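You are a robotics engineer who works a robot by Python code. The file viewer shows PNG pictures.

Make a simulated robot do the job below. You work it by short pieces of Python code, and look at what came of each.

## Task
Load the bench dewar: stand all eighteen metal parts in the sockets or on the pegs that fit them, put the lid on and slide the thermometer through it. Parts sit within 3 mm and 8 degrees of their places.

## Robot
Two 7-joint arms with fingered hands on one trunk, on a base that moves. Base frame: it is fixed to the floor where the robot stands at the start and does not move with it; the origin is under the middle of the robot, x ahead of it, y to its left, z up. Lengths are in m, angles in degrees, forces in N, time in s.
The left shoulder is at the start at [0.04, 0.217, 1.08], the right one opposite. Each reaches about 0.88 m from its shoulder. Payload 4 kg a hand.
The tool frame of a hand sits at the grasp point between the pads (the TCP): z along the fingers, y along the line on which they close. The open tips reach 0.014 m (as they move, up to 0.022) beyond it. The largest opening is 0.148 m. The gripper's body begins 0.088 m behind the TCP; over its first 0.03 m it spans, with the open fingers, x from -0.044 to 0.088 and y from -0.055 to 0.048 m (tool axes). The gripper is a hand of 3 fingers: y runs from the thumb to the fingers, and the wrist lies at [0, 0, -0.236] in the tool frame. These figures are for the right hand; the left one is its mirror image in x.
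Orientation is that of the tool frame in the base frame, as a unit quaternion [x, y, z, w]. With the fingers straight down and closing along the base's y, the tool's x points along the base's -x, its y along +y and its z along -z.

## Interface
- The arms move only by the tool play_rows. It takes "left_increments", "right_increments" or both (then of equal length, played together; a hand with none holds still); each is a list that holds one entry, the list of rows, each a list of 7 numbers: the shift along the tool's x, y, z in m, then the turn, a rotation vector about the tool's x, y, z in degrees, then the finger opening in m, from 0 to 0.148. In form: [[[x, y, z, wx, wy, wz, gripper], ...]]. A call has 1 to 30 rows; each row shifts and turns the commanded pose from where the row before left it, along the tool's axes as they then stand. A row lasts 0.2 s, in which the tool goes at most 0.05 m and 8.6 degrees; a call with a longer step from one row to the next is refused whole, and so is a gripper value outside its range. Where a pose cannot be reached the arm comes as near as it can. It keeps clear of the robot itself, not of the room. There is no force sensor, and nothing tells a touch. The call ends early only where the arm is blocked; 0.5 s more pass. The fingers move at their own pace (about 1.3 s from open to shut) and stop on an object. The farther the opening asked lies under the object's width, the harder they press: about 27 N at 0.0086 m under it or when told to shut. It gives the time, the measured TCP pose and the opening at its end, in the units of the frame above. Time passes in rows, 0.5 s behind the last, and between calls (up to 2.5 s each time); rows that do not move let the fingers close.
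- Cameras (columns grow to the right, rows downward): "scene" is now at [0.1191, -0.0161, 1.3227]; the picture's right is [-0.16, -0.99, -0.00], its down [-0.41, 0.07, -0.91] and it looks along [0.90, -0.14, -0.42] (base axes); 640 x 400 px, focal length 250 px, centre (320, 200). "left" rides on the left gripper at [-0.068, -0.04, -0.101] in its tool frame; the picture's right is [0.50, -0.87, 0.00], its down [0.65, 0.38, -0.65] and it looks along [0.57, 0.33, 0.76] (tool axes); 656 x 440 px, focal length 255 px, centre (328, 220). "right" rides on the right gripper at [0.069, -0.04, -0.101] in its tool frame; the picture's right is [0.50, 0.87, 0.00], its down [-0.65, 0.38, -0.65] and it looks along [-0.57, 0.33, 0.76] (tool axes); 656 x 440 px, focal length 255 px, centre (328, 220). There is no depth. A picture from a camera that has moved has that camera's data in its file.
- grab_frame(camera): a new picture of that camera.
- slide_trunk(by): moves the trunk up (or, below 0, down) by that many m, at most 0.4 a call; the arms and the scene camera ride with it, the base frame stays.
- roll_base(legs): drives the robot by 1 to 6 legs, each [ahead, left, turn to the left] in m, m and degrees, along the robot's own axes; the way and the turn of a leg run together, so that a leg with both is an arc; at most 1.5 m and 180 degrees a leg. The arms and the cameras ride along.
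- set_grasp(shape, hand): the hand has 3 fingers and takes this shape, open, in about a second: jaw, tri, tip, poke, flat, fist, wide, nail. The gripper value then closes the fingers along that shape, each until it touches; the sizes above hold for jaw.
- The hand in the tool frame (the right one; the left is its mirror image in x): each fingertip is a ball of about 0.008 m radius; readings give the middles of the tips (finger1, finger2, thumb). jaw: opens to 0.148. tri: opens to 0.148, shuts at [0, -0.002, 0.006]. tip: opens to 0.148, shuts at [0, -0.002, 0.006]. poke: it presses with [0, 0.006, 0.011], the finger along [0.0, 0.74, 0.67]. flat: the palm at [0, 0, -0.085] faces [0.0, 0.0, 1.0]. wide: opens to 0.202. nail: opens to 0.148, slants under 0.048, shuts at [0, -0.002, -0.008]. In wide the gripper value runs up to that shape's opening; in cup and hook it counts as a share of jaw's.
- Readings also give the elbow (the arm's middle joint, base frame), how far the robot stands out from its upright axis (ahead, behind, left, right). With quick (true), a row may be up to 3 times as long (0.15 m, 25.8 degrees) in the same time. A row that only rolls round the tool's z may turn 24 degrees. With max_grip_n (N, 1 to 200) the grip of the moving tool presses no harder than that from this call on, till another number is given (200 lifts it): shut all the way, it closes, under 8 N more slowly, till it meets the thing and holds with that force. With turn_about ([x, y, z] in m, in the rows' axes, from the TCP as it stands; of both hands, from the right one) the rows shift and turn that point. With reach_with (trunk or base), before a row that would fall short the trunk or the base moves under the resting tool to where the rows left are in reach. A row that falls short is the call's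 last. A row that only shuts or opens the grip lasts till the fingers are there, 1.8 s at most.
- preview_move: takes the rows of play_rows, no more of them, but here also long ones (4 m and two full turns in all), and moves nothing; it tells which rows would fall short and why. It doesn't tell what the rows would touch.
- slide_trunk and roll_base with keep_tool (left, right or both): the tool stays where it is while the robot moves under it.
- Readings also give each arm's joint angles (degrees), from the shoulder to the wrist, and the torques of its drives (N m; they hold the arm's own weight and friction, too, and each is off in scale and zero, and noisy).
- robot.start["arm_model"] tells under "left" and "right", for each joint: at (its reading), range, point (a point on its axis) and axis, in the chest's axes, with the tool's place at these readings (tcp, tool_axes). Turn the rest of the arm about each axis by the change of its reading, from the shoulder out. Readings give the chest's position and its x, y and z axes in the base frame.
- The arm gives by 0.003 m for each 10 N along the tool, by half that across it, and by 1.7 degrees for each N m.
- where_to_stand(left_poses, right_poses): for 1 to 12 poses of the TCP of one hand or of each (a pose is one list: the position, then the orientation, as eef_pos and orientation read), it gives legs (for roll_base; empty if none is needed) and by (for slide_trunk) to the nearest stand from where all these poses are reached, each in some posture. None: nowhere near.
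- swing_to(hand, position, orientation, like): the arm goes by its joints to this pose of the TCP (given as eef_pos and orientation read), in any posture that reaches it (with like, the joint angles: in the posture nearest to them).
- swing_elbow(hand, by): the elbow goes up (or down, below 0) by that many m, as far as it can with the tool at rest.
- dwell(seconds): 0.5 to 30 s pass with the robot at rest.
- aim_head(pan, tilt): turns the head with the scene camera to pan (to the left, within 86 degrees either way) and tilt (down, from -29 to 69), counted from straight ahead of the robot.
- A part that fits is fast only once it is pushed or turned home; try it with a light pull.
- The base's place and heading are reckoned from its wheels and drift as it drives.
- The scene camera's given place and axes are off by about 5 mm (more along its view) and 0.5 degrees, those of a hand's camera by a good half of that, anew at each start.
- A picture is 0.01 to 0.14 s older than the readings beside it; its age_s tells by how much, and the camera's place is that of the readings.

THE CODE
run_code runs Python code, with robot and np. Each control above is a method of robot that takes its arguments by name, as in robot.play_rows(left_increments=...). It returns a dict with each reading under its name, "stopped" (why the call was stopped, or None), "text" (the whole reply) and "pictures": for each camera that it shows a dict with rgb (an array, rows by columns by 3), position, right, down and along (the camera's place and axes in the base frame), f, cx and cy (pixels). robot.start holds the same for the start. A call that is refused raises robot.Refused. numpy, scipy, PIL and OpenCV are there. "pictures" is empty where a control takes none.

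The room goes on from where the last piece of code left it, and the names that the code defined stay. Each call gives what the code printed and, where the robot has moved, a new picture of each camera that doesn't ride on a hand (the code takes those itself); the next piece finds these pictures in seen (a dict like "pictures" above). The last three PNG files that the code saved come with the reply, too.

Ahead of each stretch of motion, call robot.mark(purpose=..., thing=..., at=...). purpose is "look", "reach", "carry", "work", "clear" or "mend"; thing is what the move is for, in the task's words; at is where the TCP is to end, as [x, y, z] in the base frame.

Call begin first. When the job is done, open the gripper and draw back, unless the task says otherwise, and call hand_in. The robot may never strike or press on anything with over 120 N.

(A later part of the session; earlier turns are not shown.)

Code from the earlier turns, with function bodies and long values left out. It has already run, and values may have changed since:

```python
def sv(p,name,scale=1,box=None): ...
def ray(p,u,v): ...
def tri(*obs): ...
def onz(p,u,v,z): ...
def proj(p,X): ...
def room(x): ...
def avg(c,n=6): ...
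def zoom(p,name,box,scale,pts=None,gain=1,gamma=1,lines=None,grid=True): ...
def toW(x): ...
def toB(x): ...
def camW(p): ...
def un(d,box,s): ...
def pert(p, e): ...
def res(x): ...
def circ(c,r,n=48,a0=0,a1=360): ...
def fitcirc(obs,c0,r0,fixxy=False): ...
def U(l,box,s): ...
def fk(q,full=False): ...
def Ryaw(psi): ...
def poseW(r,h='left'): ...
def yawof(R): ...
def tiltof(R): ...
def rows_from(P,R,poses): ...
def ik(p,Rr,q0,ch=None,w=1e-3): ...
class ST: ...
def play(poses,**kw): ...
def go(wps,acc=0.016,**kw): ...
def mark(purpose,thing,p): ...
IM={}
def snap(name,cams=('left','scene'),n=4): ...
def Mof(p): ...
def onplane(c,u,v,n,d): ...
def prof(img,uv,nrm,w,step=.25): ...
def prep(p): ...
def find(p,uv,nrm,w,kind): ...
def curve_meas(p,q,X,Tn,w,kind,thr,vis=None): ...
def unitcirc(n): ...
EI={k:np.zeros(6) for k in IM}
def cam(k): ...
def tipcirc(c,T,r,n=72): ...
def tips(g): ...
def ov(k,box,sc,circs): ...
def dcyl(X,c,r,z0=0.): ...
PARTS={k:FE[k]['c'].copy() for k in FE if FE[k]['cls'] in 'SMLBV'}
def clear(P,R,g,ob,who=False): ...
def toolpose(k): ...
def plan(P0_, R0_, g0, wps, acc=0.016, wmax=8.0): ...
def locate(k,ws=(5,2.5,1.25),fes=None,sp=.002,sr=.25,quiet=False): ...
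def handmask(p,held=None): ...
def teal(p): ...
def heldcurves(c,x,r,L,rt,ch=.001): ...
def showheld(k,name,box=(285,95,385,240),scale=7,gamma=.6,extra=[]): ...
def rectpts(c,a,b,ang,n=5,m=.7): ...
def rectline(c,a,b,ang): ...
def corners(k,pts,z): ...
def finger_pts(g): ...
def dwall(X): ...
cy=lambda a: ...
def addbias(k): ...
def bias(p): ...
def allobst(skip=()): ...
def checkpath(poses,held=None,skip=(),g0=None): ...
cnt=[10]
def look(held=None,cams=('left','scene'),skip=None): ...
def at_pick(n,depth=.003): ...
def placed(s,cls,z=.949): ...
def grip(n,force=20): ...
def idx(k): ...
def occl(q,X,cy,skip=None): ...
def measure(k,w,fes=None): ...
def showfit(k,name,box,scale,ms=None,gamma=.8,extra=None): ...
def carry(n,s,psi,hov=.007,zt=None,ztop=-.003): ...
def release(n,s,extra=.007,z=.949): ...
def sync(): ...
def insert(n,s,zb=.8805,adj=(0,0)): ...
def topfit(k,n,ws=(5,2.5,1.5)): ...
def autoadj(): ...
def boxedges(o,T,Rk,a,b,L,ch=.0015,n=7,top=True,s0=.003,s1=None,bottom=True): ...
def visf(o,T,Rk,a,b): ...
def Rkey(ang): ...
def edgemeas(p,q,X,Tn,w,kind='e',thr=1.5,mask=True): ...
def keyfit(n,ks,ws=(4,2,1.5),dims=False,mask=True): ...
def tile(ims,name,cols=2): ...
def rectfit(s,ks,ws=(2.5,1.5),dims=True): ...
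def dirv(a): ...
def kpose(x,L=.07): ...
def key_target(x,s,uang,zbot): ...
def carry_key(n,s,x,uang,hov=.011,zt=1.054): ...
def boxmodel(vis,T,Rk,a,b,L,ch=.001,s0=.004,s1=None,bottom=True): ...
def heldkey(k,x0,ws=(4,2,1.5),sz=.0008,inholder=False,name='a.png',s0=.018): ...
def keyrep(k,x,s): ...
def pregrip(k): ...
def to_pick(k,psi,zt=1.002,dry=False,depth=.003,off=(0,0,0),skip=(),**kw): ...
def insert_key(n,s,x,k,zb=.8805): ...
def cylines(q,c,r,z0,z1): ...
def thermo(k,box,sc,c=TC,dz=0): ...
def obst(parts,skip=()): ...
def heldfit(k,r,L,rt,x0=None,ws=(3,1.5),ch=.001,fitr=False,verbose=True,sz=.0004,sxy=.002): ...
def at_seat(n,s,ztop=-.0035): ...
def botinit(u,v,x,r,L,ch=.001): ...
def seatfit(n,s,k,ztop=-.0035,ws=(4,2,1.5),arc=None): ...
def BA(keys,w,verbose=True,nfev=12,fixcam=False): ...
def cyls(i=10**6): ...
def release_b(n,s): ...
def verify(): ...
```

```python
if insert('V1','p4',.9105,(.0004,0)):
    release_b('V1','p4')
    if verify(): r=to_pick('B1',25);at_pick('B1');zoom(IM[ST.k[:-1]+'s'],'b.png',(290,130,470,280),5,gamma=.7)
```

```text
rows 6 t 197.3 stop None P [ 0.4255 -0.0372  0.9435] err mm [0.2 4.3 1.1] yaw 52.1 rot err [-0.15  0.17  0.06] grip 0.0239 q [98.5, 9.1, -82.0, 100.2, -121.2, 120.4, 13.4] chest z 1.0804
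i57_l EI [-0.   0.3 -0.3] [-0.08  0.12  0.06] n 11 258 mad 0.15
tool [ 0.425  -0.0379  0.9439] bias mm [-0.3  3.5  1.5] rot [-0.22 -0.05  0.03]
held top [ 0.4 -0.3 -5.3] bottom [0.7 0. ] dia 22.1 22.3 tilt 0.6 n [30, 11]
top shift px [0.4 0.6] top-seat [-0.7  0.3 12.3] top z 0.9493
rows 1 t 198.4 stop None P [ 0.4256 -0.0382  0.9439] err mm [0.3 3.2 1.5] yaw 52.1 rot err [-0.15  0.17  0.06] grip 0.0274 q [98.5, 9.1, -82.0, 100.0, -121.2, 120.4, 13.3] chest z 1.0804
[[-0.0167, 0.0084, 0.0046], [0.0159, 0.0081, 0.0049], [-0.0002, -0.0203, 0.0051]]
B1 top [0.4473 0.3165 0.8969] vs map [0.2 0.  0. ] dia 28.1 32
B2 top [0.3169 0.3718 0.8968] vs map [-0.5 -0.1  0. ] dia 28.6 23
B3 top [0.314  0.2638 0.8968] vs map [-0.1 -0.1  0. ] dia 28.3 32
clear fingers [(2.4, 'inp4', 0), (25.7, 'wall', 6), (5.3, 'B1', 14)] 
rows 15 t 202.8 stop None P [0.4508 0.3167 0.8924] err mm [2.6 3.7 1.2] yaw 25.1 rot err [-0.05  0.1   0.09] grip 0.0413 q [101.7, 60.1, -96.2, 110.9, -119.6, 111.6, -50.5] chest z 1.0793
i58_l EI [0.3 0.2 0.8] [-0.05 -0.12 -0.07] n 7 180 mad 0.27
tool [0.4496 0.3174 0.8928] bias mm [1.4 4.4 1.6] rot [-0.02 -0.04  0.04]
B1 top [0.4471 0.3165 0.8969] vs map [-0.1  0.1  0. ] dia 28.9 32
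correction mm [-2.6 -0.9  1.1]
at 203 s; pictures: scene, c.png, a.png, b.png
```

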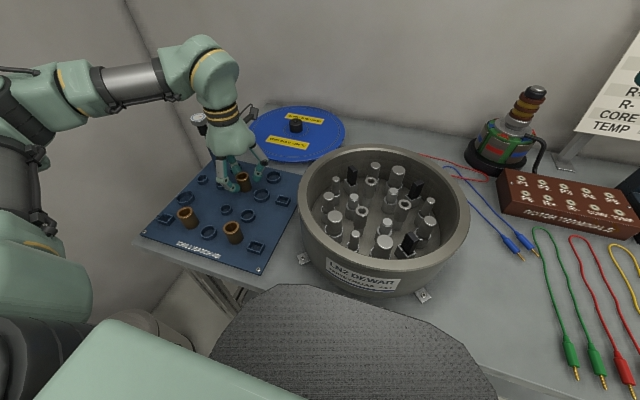

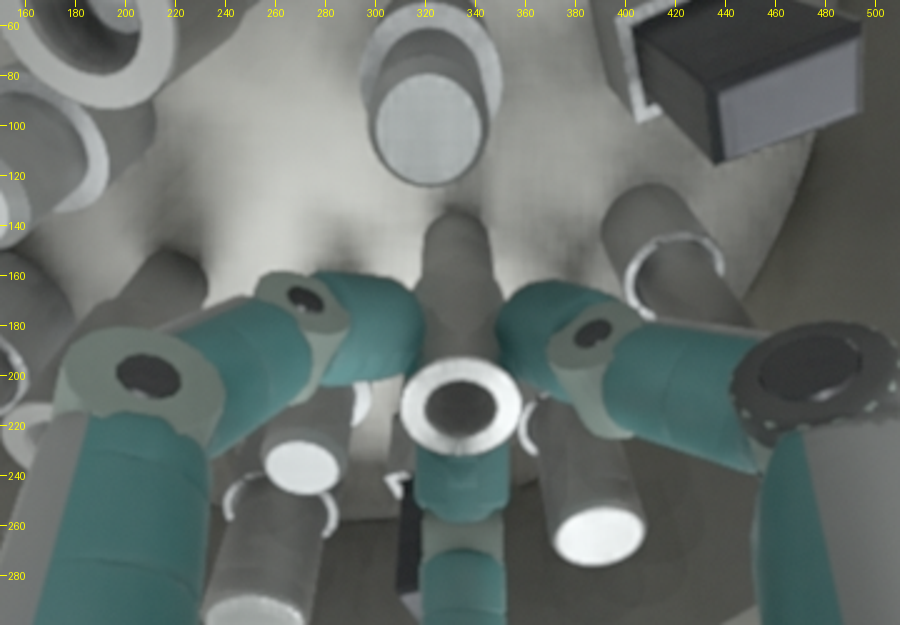

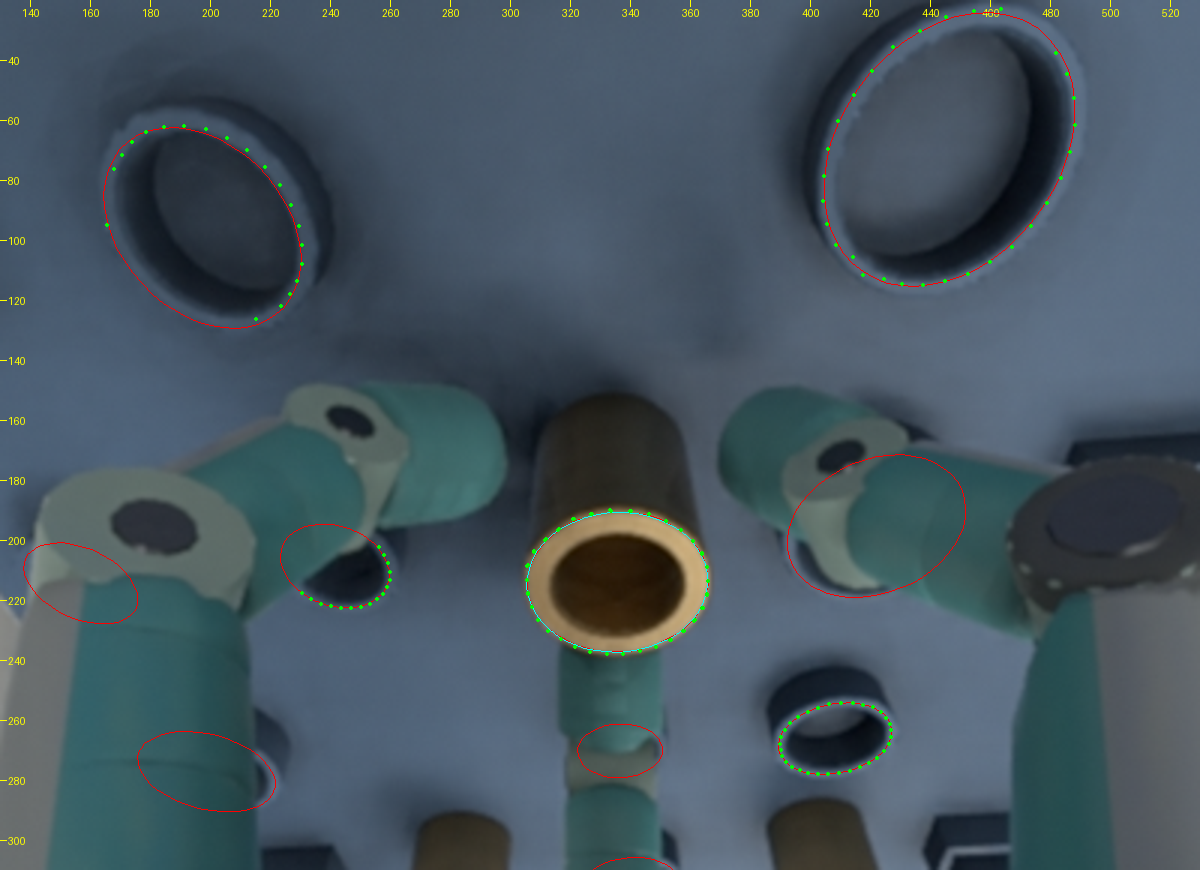

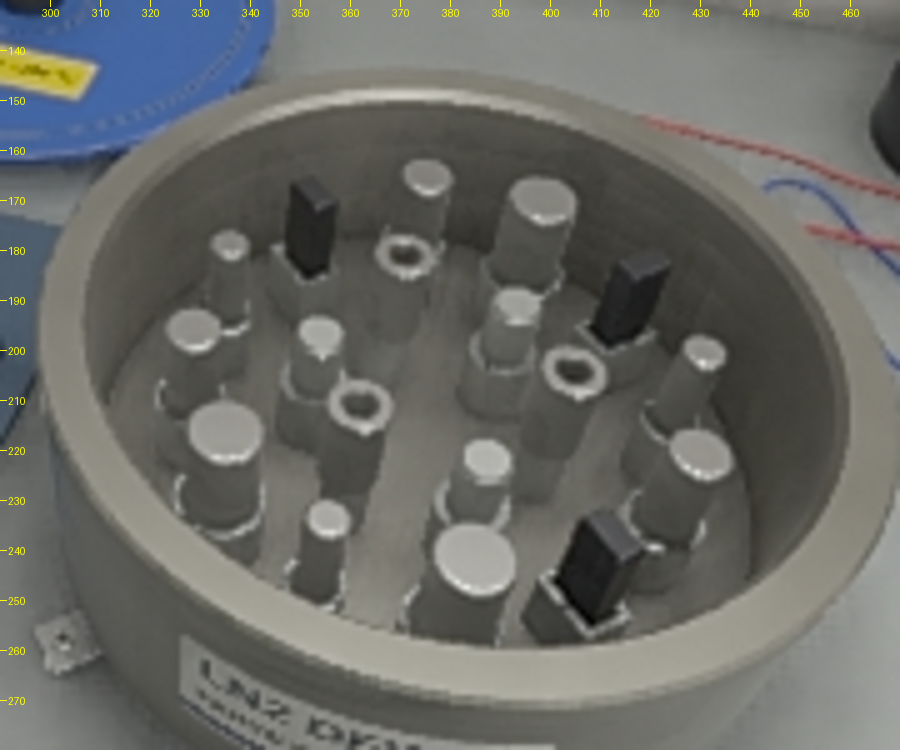

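```python
ST.corr[2]+=.001
grip('B1',15);carry('B1','p3',3.5,hov=.007,ztop=-.003);at_seat('B1','p3',-.0035)
```

```text
rows 2 t 203.9 stop None P [0.4475 0.3162 0.8927] err mm [ 2.1  4.2 -0.6] yaw 25.1 rot err [-0.05  0.1   0.09] grip 0.0272 q [101.8, 60.3, -96.1, 111.6, -119.6, 111.8, -50.1] chest z 1.0793
[[-0.0175, 0.0101, 0.0046], [0.0179, 0.0096, 0.0046], [-0.0006, -0.0206, 0.0048]]
clear fingers [(42.3, 'T', 2), (45.5, 'wall', 7), (25.1, 'inI', 15)] ('part', [(93.9, 'T', 3), (23.2, 'wall', 7), (18.7, 'inp2', 13)])
rows 14 t 208.0 stop None P [ 0.4645 -0.0151  0.9822] err mm [-0.8  3.6  3. ] yaw 3.6 rot err [-0.06  0.22  0.06] grip 0.0282 q [106.5, 11.6, -87.0, 91.8, -113.1, 117.5, -44.4] chest z 1.0786
i59_l EI [0.5 0.2 0.5] [ 0.05 -0.07  0.08] n 15 353 mad 0.22
tool [ 0.4641 -0.0157  0.9818] bias mm [-1.1  3.   2.7] rot [-0.23  0.03 -0.02]
held top [-0.6  0.4 -4.1] bottom [-0.2  0.4] dia 29.0 28.7 tilt 0.6 n [29, 18]
bottom-seat [-1.5  0.7  9. ] top-seat [-1.   0.9 49. ]
at 208 s; pictures: scene, a.png, b.png
```

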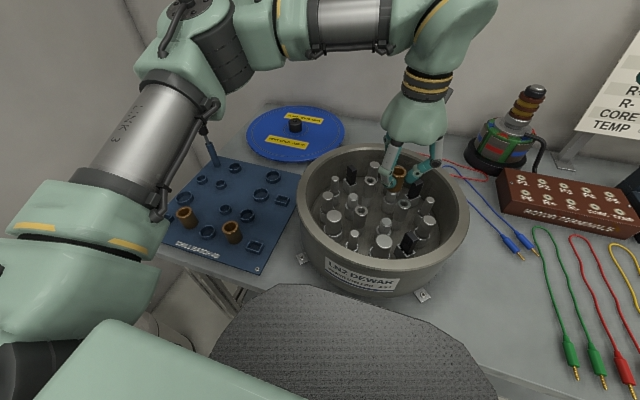

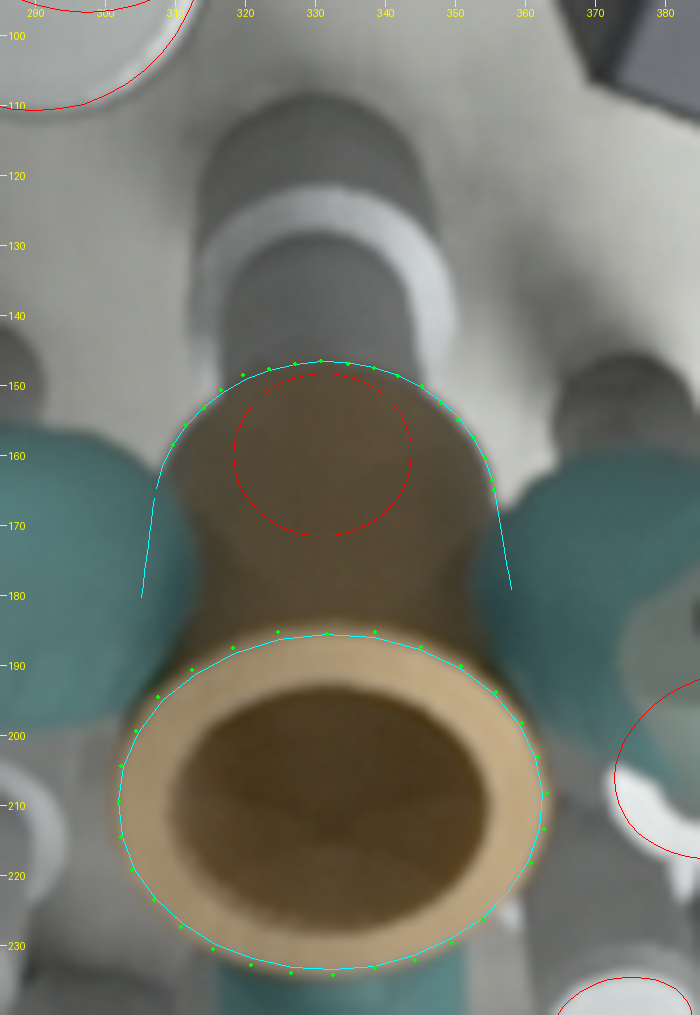

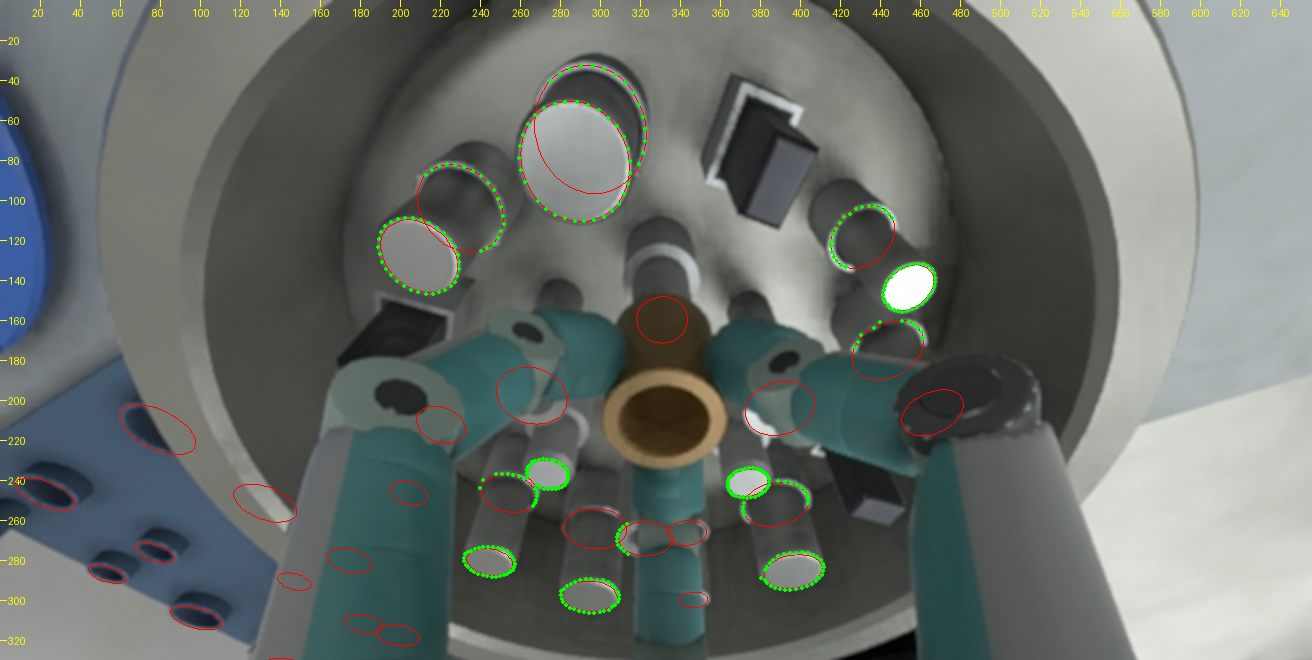

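```python
if insert('B1','p3',.9110,(-.0002,0)):
    release_b('B1','p3')
    if verify(): r=to_pick('B2',10);at_pick('B2');zoom(IM[ST.k[:-1]+'s'],'b.png',(290,130,470,280),5,gamma=.7)
```

```text
rows 6 t 209.8 stop None P [ 0.4666 -0.0173  0.9469] err mm [0.3 2.2 2.7] yaw 3.6 rot err [-0.14  0.08  0.06] grip 0.0282 q [102.8, 11.9, -88.1, 93.7, -115.0, 114.4, -41.7] chest z 1.0786
i60_l EI [ 0.3  0.5 -0.4] [-0.11 -0.02  0.01] n 16 314 mad 0.21
tool [ 0.4657 -0.0161  0.9474] bias mm [-0.6  3.4  3.2] rot [-0.13  0.05 -0.08]
held top [-0.7  0.3 -4.4] bottom [-0.2  0.1] dia 29.1 28.7 tilt 0.8 n [30, 17]
top shift px [0.1 0. ] top-seat [ 0.8  0.3 14.8] top z 0.9518
rows 1 t 210.8 stop None P [ 0.4671 -0.0155  0.9474] err mm [0.7 4.  3.2] yaw 3.6 rot err [-0.14  0.08  0.06] grip 0.0352 q [102.8, 11.8, -88.2, 93.5, -115.0, 114.4, -41.9] chest z 1.0786
[[-0.0211, 0.0119, 0.0052], [0.0202, 0.0108, 0.0047], [0.0004, -0.0229, 0.0055]]
B2 top [0.3173 0.372  0.8968] vs map [-0.2  0.1  0. ] dia 28.0 32
B3 top [0.3139 0.2639 0.8968] vs map [-0.1  0.   0. ] dia 28.2 32
clear fingers [(2.4, 'inp3', 0), (25.8, 'wall', 6), (5.3, 'B2', 15)] 
rows 16 t 214.6 stop None P [0.3181 0.3729 0.8919] err mm [1.1 4.6 1.6] yaw 10.1 rot err [-0.22  0.29  0.1 ] grip 0.0418 q [107.4, 82.2, -97.4, 132.9, -120.8, 117.4, -68.3] chest z 1.0786
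i61_l EI [0.7 0.1 1.3] [ 0.12  0.22 -0.1 ] n 5 118 mad 0.35
tool [0.3179 0.3725 0.8927] bias mm [0.9 4.2 2.4] rot [-0.44 -0.08  0.2 ]
B2 top [0.3173 0.3719 0.8968] vs map [-0.1 -0.   0. ] dia 28.9 30
correction mm [-0.6 -0.5  1.1]
at 215 s; pictures: scene, c.png, a.png, b.png
```

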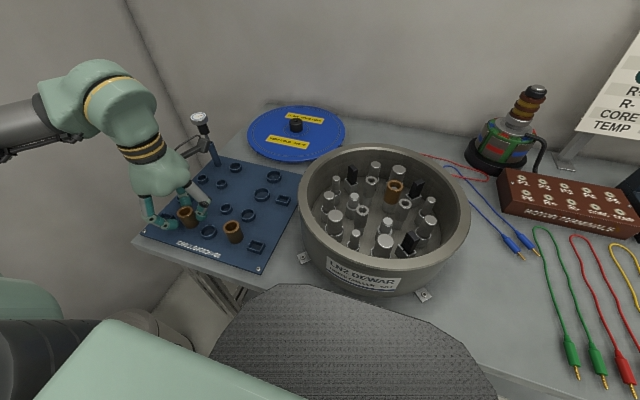

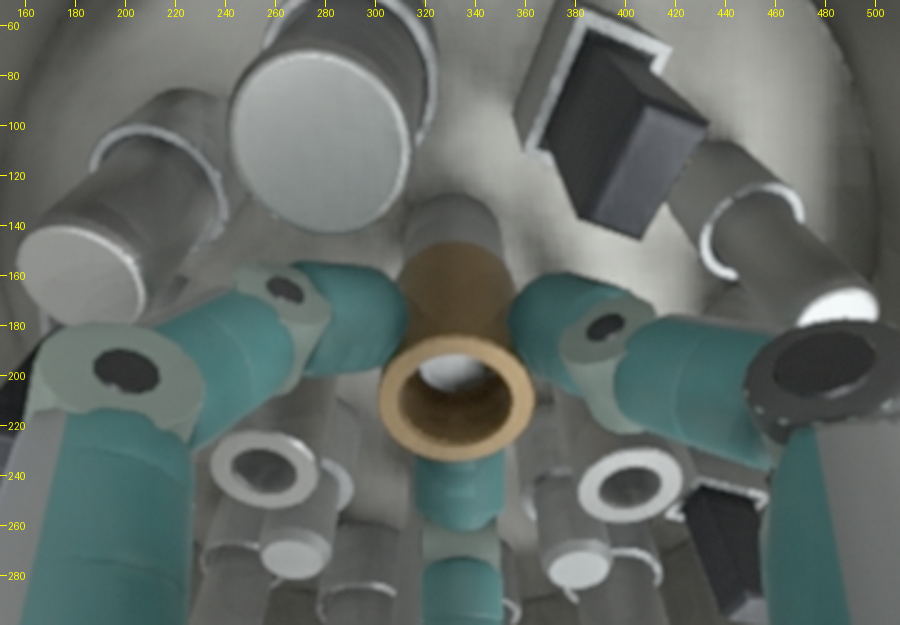

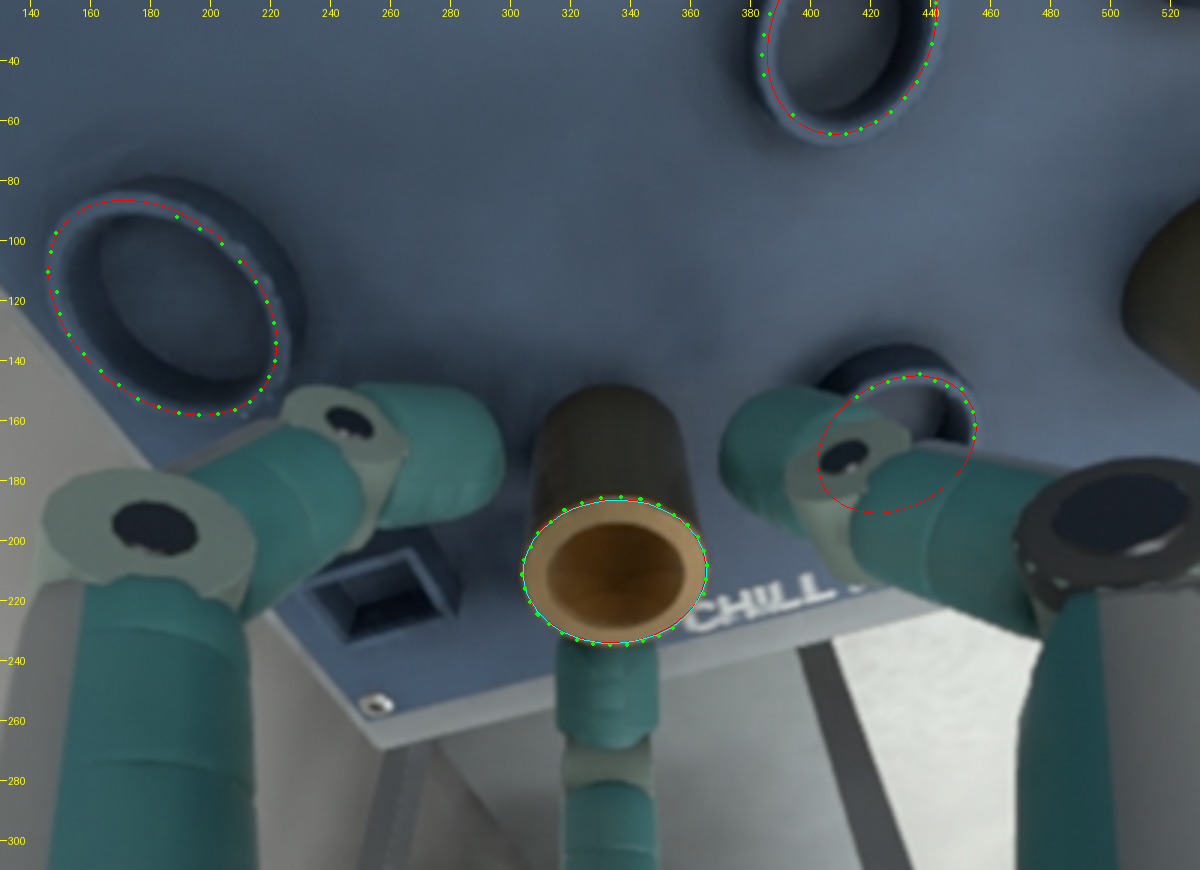

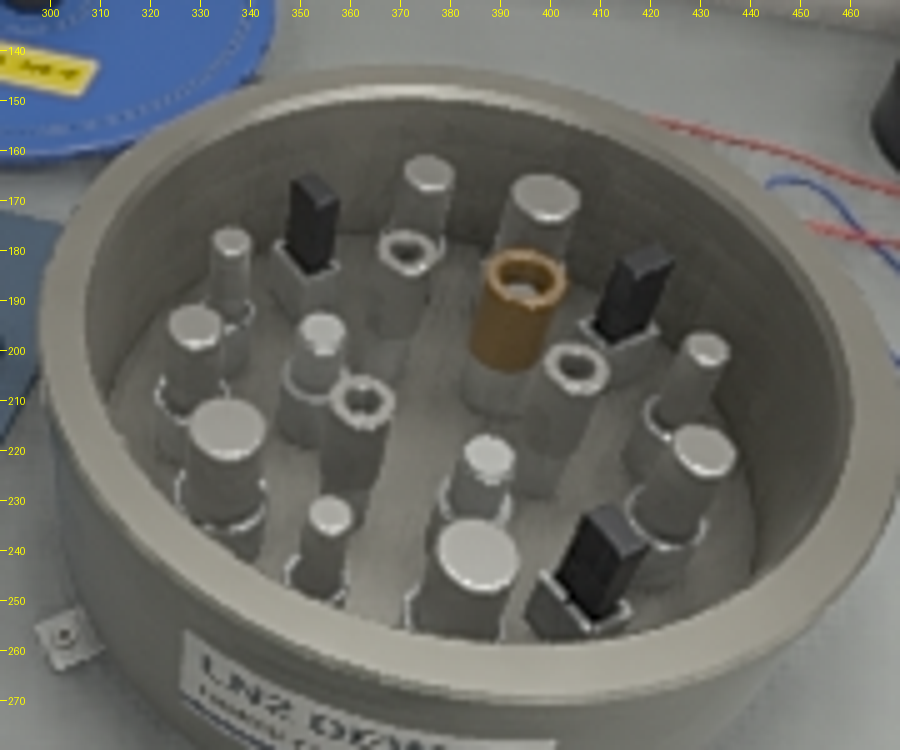

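```python
ST.corr[2]+=.0007
grip('B2',15);carry('B2','p5',-5,hov=.007,ztop=-.003);at_seat('B2','p5',-.0035)
```

```text
rows 2 t 216.6 stop None P [0.3167 0.3706 0.8941] err mm [0.6 2.9 2. ] yaw 10.1 rot err [-0.22  0.29  0.1 ] grip 0.0289 q [107.5, 82.1, -97.1, 133.4, -120.7, 117.6, -67.8] chest z 1.0786
[[-0.018, 0.0098, 0.0048], [0.017, 0.0103, 0.0051], [-0.0001, -0.0201, 0.0053]]
clear fingers [(47.2, 'B3', 0), (45.8, 'wall', 9), (24.1, 'inF', 17)] ('part', [(78.3, 'B3', 2), (23.6, 'wall', 9), (18.8, 'inp6', 15)])
rows 16 t 221.2 stop None P [ 0.3872 -0.0136  0.9817] err mm [1.2 4.5 2.9] yaw -5.0 rot err [-0.3   0.29  0.02] grip 0.0287 q [106.7, 13.0, -82.9, 108.1, -110.0, 116.3, -36.8] chest z 1.0767
i62_l EI [-0.7  0.8 -0.1] [0.17 0.01 0.06] n 13 285 mad 0.26
tool [ 0.3864 -0.0153  0.9816] bias mm [0.4 2.8 2.9] rot [-0.32 -0.01 -0.08]
held top [-0.4 -1.4 -3.6] bottom [-0.1 -0.5] dia 29.1 28.8 tilt 1.4 n [27, 18]
bottom-seat [ 0.2 -0.8  8.3] top-seat [ 0.5 -1.5 48.3]
at 221 s; pictures: scene, a.png, b.png
```

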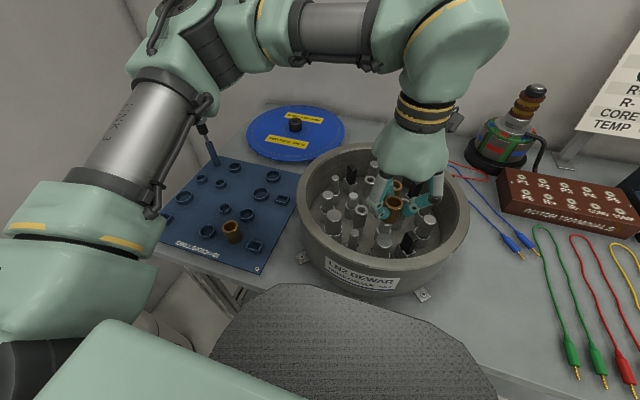

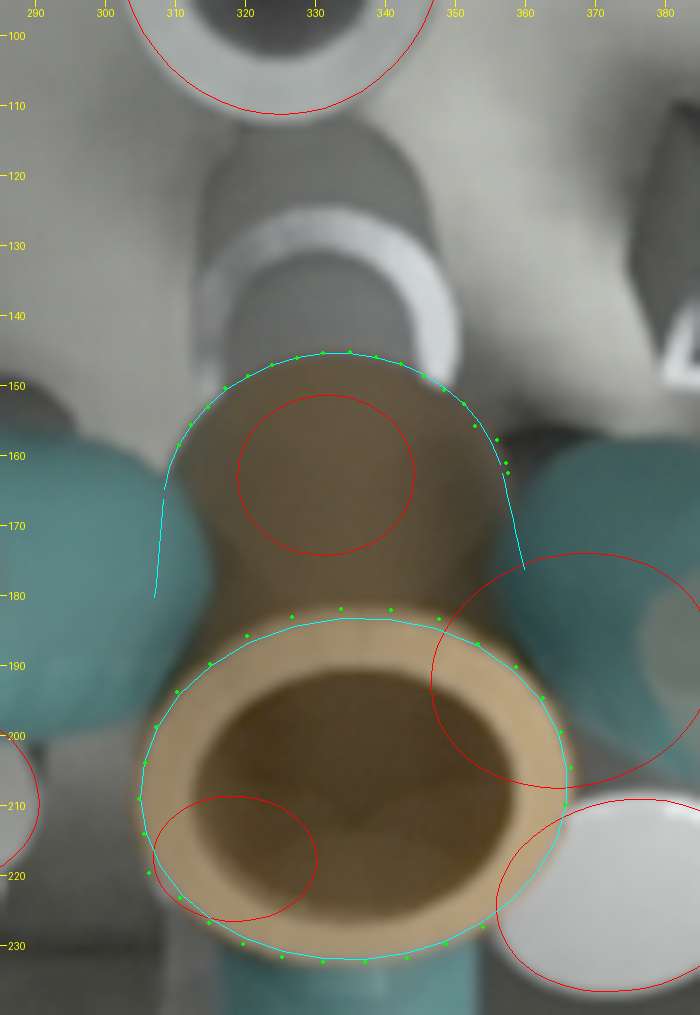

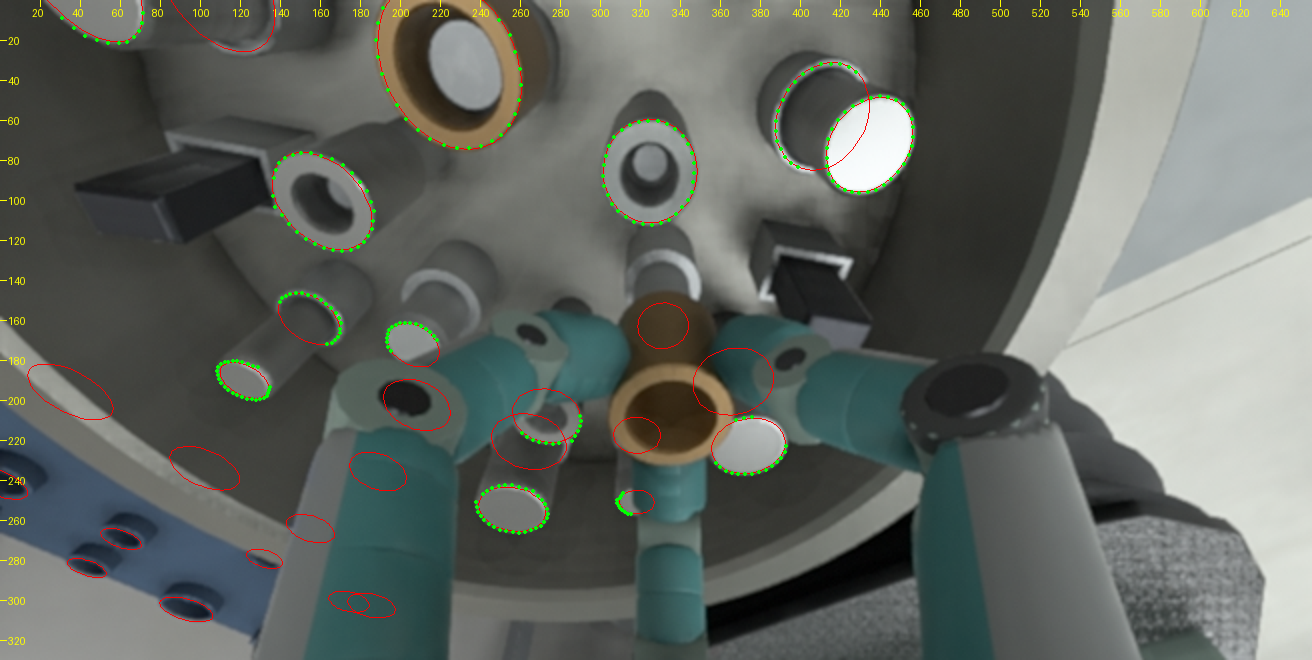

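```python
if insert('B2','p5',.9105,(.0002,-.0003)):
    release_b('B2','p5')
    ps=to_pick('B3',0,dry=True);pv=robot.preview_move(left_increments=[rows_from(ST.P,ST.R,ps)]);print(pv['text'][:60])
    if verify() and 'every row is in reach' in pv['text']: r=to_pick('B3',0);at_pick('B3');zoom(IM[ST.k[:-1]+'s'],'b.png',(290,130,470,280),5,gamma=.7)
```

```text
rows 6 t 222.8 stop None P [ 0.3858 -0.0145  0.9453] err mm [0.  2.6 1.3] yaw -5.0 rot err [-0.3   0.29  0.02] grip 0.0287 q [101.7, 13.3, -84.2, 111.1, -114.1, 114.4, -34.0] chest z 1.0804
i63_l EI [-0.3  2.1 -0.4] [ 0.09 -0.01 -0.  ] n 11 250 mad 0.28
tool [ 0.386  -0.0137  0.9457] bias mm [0.2 3.4 1.7] rot [-0.34  0.05 -0.09]
held top [-0.9 -1.4 -3.9] bottom [-0.1 -0.8] dia 29.2 28.8 tilt 1.4 n [29, 18]
top shift px [-0.4 -0.3] top-seat [ 0.5  0.  12.6] top z 0.9496
rows 1 t 223.8 stop None P [ 0.386  -0.0144  0.9455] err mm [0.2 2.7 1.5] yaw -5.0 rot err [-0.3   0.29  0.02] grip 0.0332 q [101.7, 13.3, -84.3, 111.1, -114.2, 114.4, -34.0] chest z 1.0804
[[-0.0196, 0.011, 0.0062], [0.019, 0.0101, 0.0042], [0.0005, -0.0252, 0.0057]]
clear fingers [(1.5, 'inp5', 0), (25.5, 'wall', 5), (5.3, 'B3', 12)] 
every row is in reach
left fingertips at the last pose, as n
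B3 top [0.314  0.2638 0.8968] vs map [-0.1 -0.   0. ] dia 28.3 32
clear fingers [(1.5, 'inp5', 0), (25.5, 'wall', 5), (5.3, 'B3', 12)] 
rows 13 t 227.7 stop None P [0.3162 0.2643 0.8943] err mm [2.6 3.8 2.4] yaw 0.0 rot err [0.11 0.03 0.03] grip 0.0429 q [99.2, 64.3, -87.7, 141.7, -117.3, 114.5, -50.1] chest z 1.0782
i64_l EI [-0.2  1.5 -0. ] [ 0.06  0.01 -0.02] n 5 135 mad 0.25
tool [0.3165 0.2635 0.8955] bias mm [2.9 3.  3.6] rot [-0.01 -0.07  0.01]
B3 top [0.314  0.2638 0.8968] vs map [-0.  -0.1  0. ] dia 29.2 30
correction mm [-2.5  0.3 -1.7]
at 228 s; pictures: scene, c.png, a.png, b.png
```

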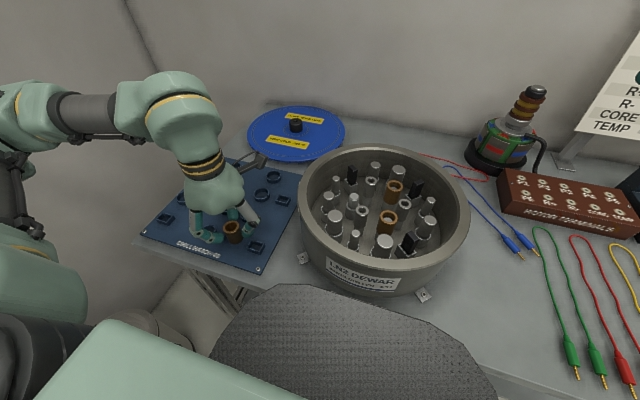

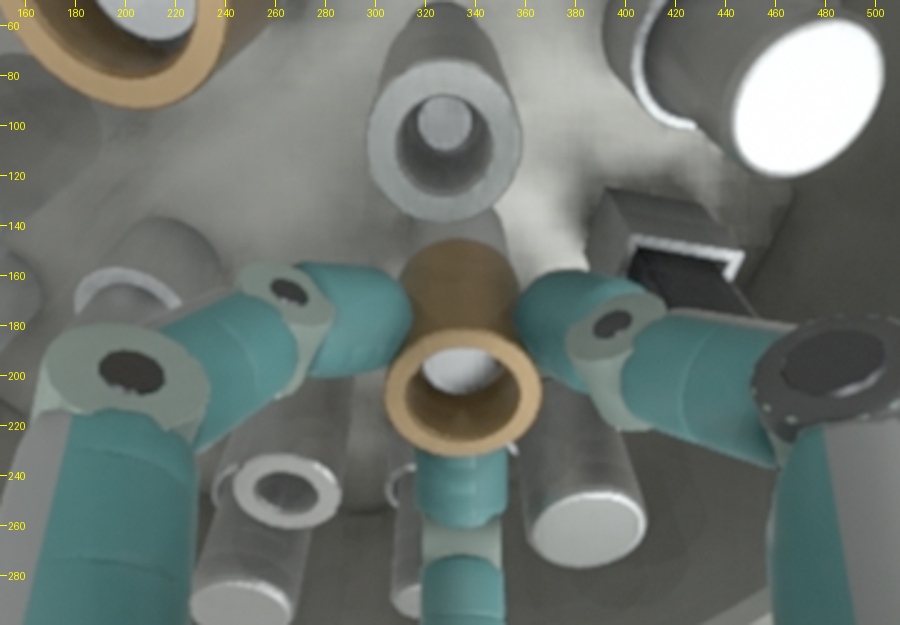

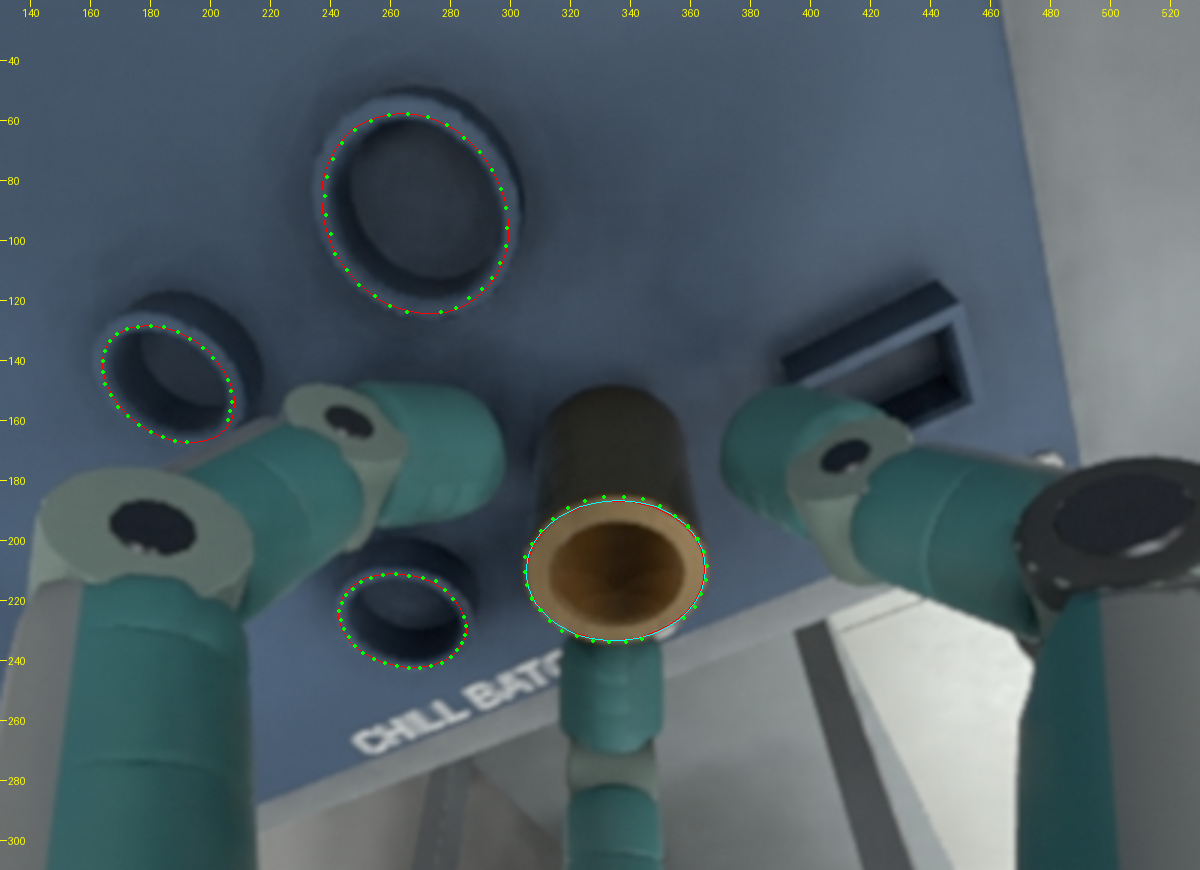

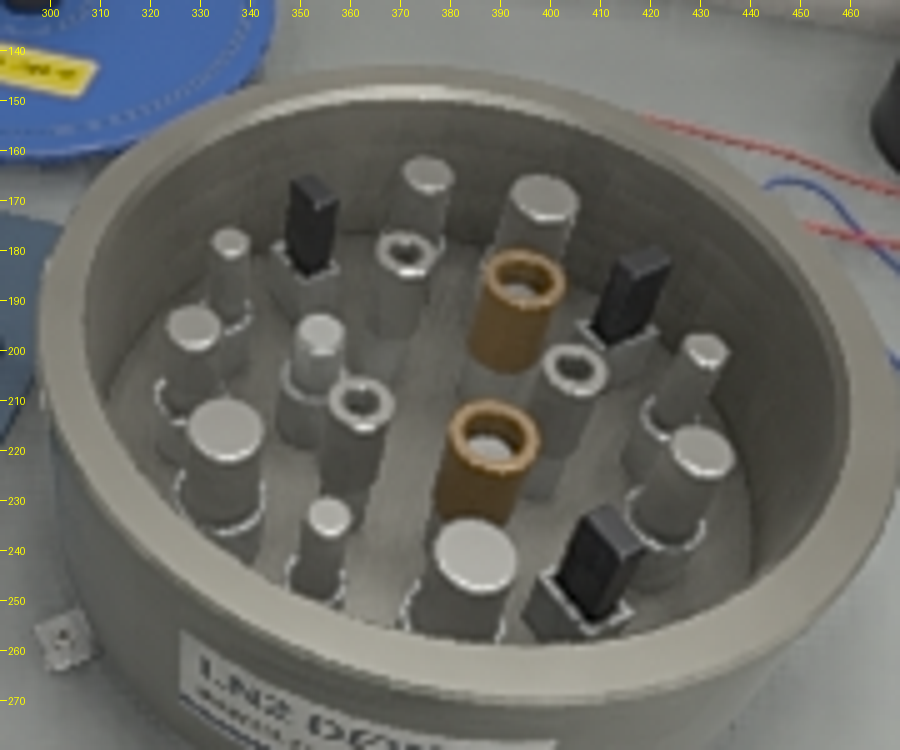

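```python
ST.corr[2]+=.001;ST.corr[0]+=.0004
grip('B3',15);carry('B3','p1',2,hov=.007,ztop=-.003);at_seat('B3','p1',-.0035)
```

```text
rows 2 t 228.8 stop None P [0.3126 0.2639 0.8942] err mm [1.4 3.1 3. ] yaw 0.0 rot err [0.11 0.03 0.03] grip 0.0296 q [99.0, 64.5, -87.6, 142.3, -117.2, 114.5, -49.7] chest z 1.0781
[[-0.0178, 0.0101, 0.0048], [0.0188, 0.0095, 0.0053], [0.0001, -0.0202, 0.0041]]
clear fingers [(53.2, 'wall', 0), (45.5, 'wall', 7), (26.0, 'inB', 13)] ('part', [(102.4, 'wall', 4), (23.3, 'wall', 7), (20.3, 'inp6', 12)])
rows 12 t 232.5 stop None P [0.4276 0.053  0.9817] err mm [0.9 2.6 2.9] yaw 1.9 rot err [-0.28  0.16 -0.08] grip 0.0288 q [106.0, 23.2, -84.3, 107.3, -112.8, 119.2, -42.6] chest z 1.0792
i65_l EI [ 0.4 -0.7 -0.3] [ 0.06 -0.09  0.02] n 10 234 mad 0.25
tool [0.428  0.0531 0.9828] bias mm [1.3 2.7 3.9] rot [-0.16 -0.05 -0.23]
held top [-0.8 -0.4 -3.7] bottom [-0.5  0.3] dia 29.1 28.5 tilt 1.0 n [29, 19]
bottom-seat [1.8 0.1 9.5] top-seat [ 2.1 -0.4 49.5]
at 232 s; pictures: scene, a.png, b.png
```

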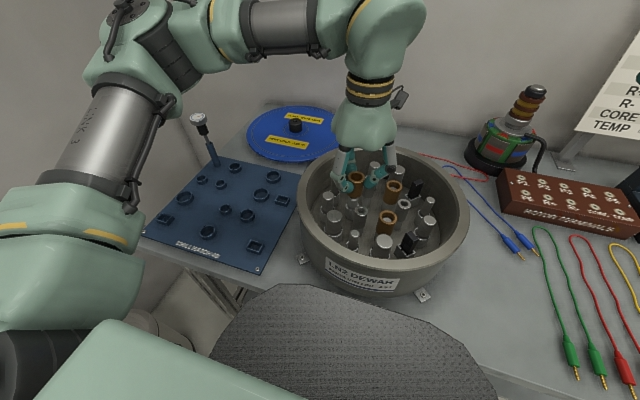

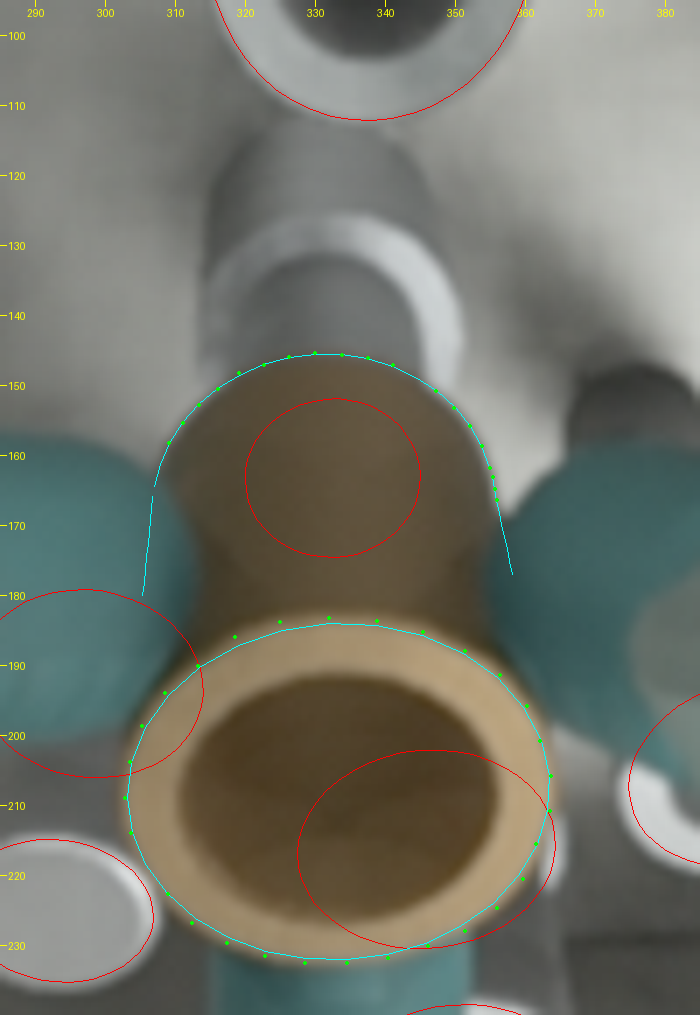

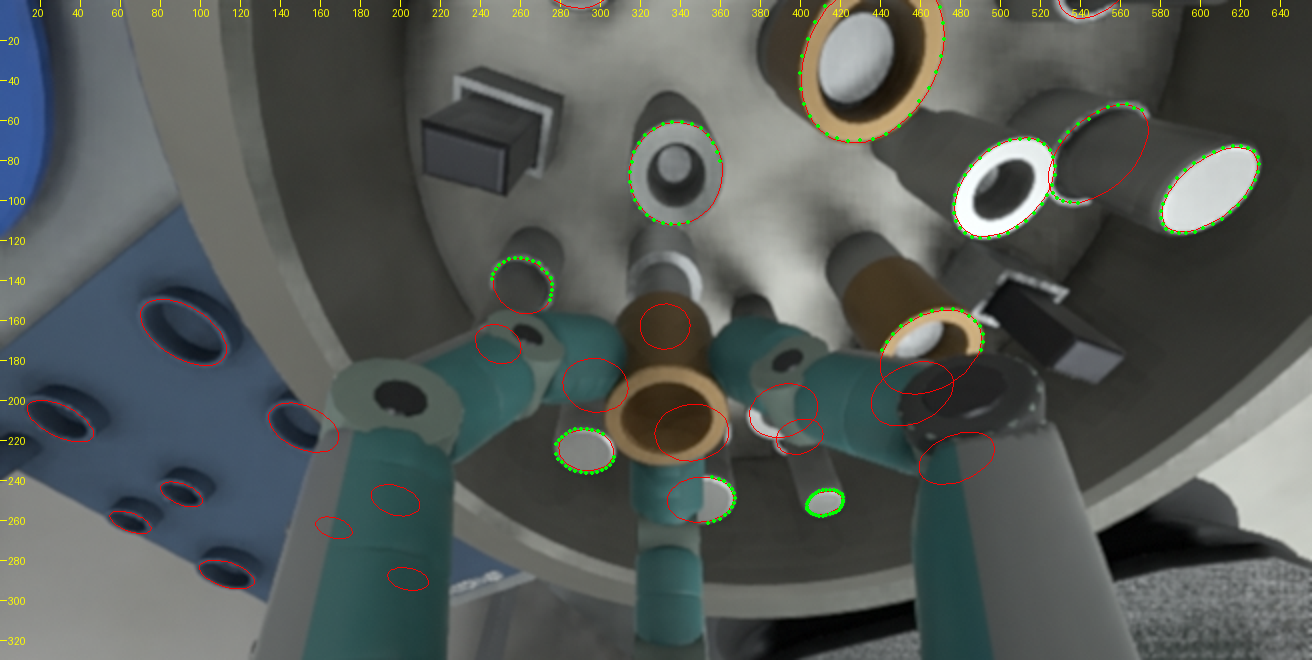

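```python
if insert('B3','p1',.9110,(.0005,-.0002)): release_b('B3','p1')
for k in ['i1_s','i1_r','i64_s']:
    EI.setdefault(k,np.zeros(6));locate(k,(2,1.25))
LC=np.array([.712,.290,0])
def lidlines(q,c=None,model=None):
    c=LC if c is None else c
    return sum([cylines(q,c,r,a,b) for r,a,b in (model or LM)],[])
LM=[(.146,.861,.866),(.018,.866,.892)]
zoom(IM['i64_s'],'a.png',(240,100,355,170),11,gamma=.6,lines=lidlines(cam('i64_s')))
zoom(IM['i0_r'],'b.png',(375,250,470,325),11,gamma=.6,lines=lidlines(cam('i0_r')))
ims=[zoom(IM[k],None,(0,0,656,330),1.1,gamma=.6,lines=[proj(cam(k),circ([*LC[:2],z],.146,200)[(circ([*LC[:2],z],.146,200)-cam(k)['position'])@cam(k)['along']>.02]) for z in(.861,.866)]) for k in ['i0_l','i34_l','i47_l','i55_l','i35_l','i23_l']];tile(ims,'c.png')
```

```text
rows 6 t 234.1 stop None P [0.4273 0.0528 0.9465] err mm [2.3 2.3 3.1] yaw 2.0 rot err [-0.28  0.16  0.03] grip 0.0288 q [102.0, 23.6, -85.6, 110.1, -115.2, 116.1, -39.2] chest z 1.0791
i66_l EI [-0.2  0.8  0.4] [-0.07 -0.09  0.05] n 7 181 mad 0.29
tool [0.4261 0.0533 0.9464] bias mm [1.1 2.8 3.1] rot [-0.18  0.1  -0.13]
held top [-1.1 -0.5 -4.1] bottom [-0.7  0.1] dia 29.2 28.4 tilt 1.1 n [30, 19]
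top shift px [-0.1 -0. ] top-seat [ 0.5 -0.4 13.5] top z 0.9505
rows 1 t 235.3 stop None P [0.4271 0.0523 0.9461] err mm [2.1 1.9 2.7] yaw 1.9 rot err [-0.28  0.16 -0.08] grip 0.0354 q [101.9, 23.5, -85.6, 110.1, -115.3, 116.1, -39.2] chest z 1.0792
[[-0.0206, 0.0126, 0.0053], [0.0214, 0.012, 0.0053], [-0.0006, -0.0255, 0.0047]]
i1_s EI [-0.2  0.5 -0.3] [ 0.04  0.02 -0.02] n 25 686 mad 0.16
i1_r EI [ 0.9  1.4 -0.2] [ 0.   -0.01  0.01] n 21 490 mad 0.19
i64_s EI [ 0.3 -0.4 -0. ] [-0.09 -0.04 -0.02] n 22 563 mad 0.15
at 235 s; pictures: scene, a.png, b.png, c.png
```

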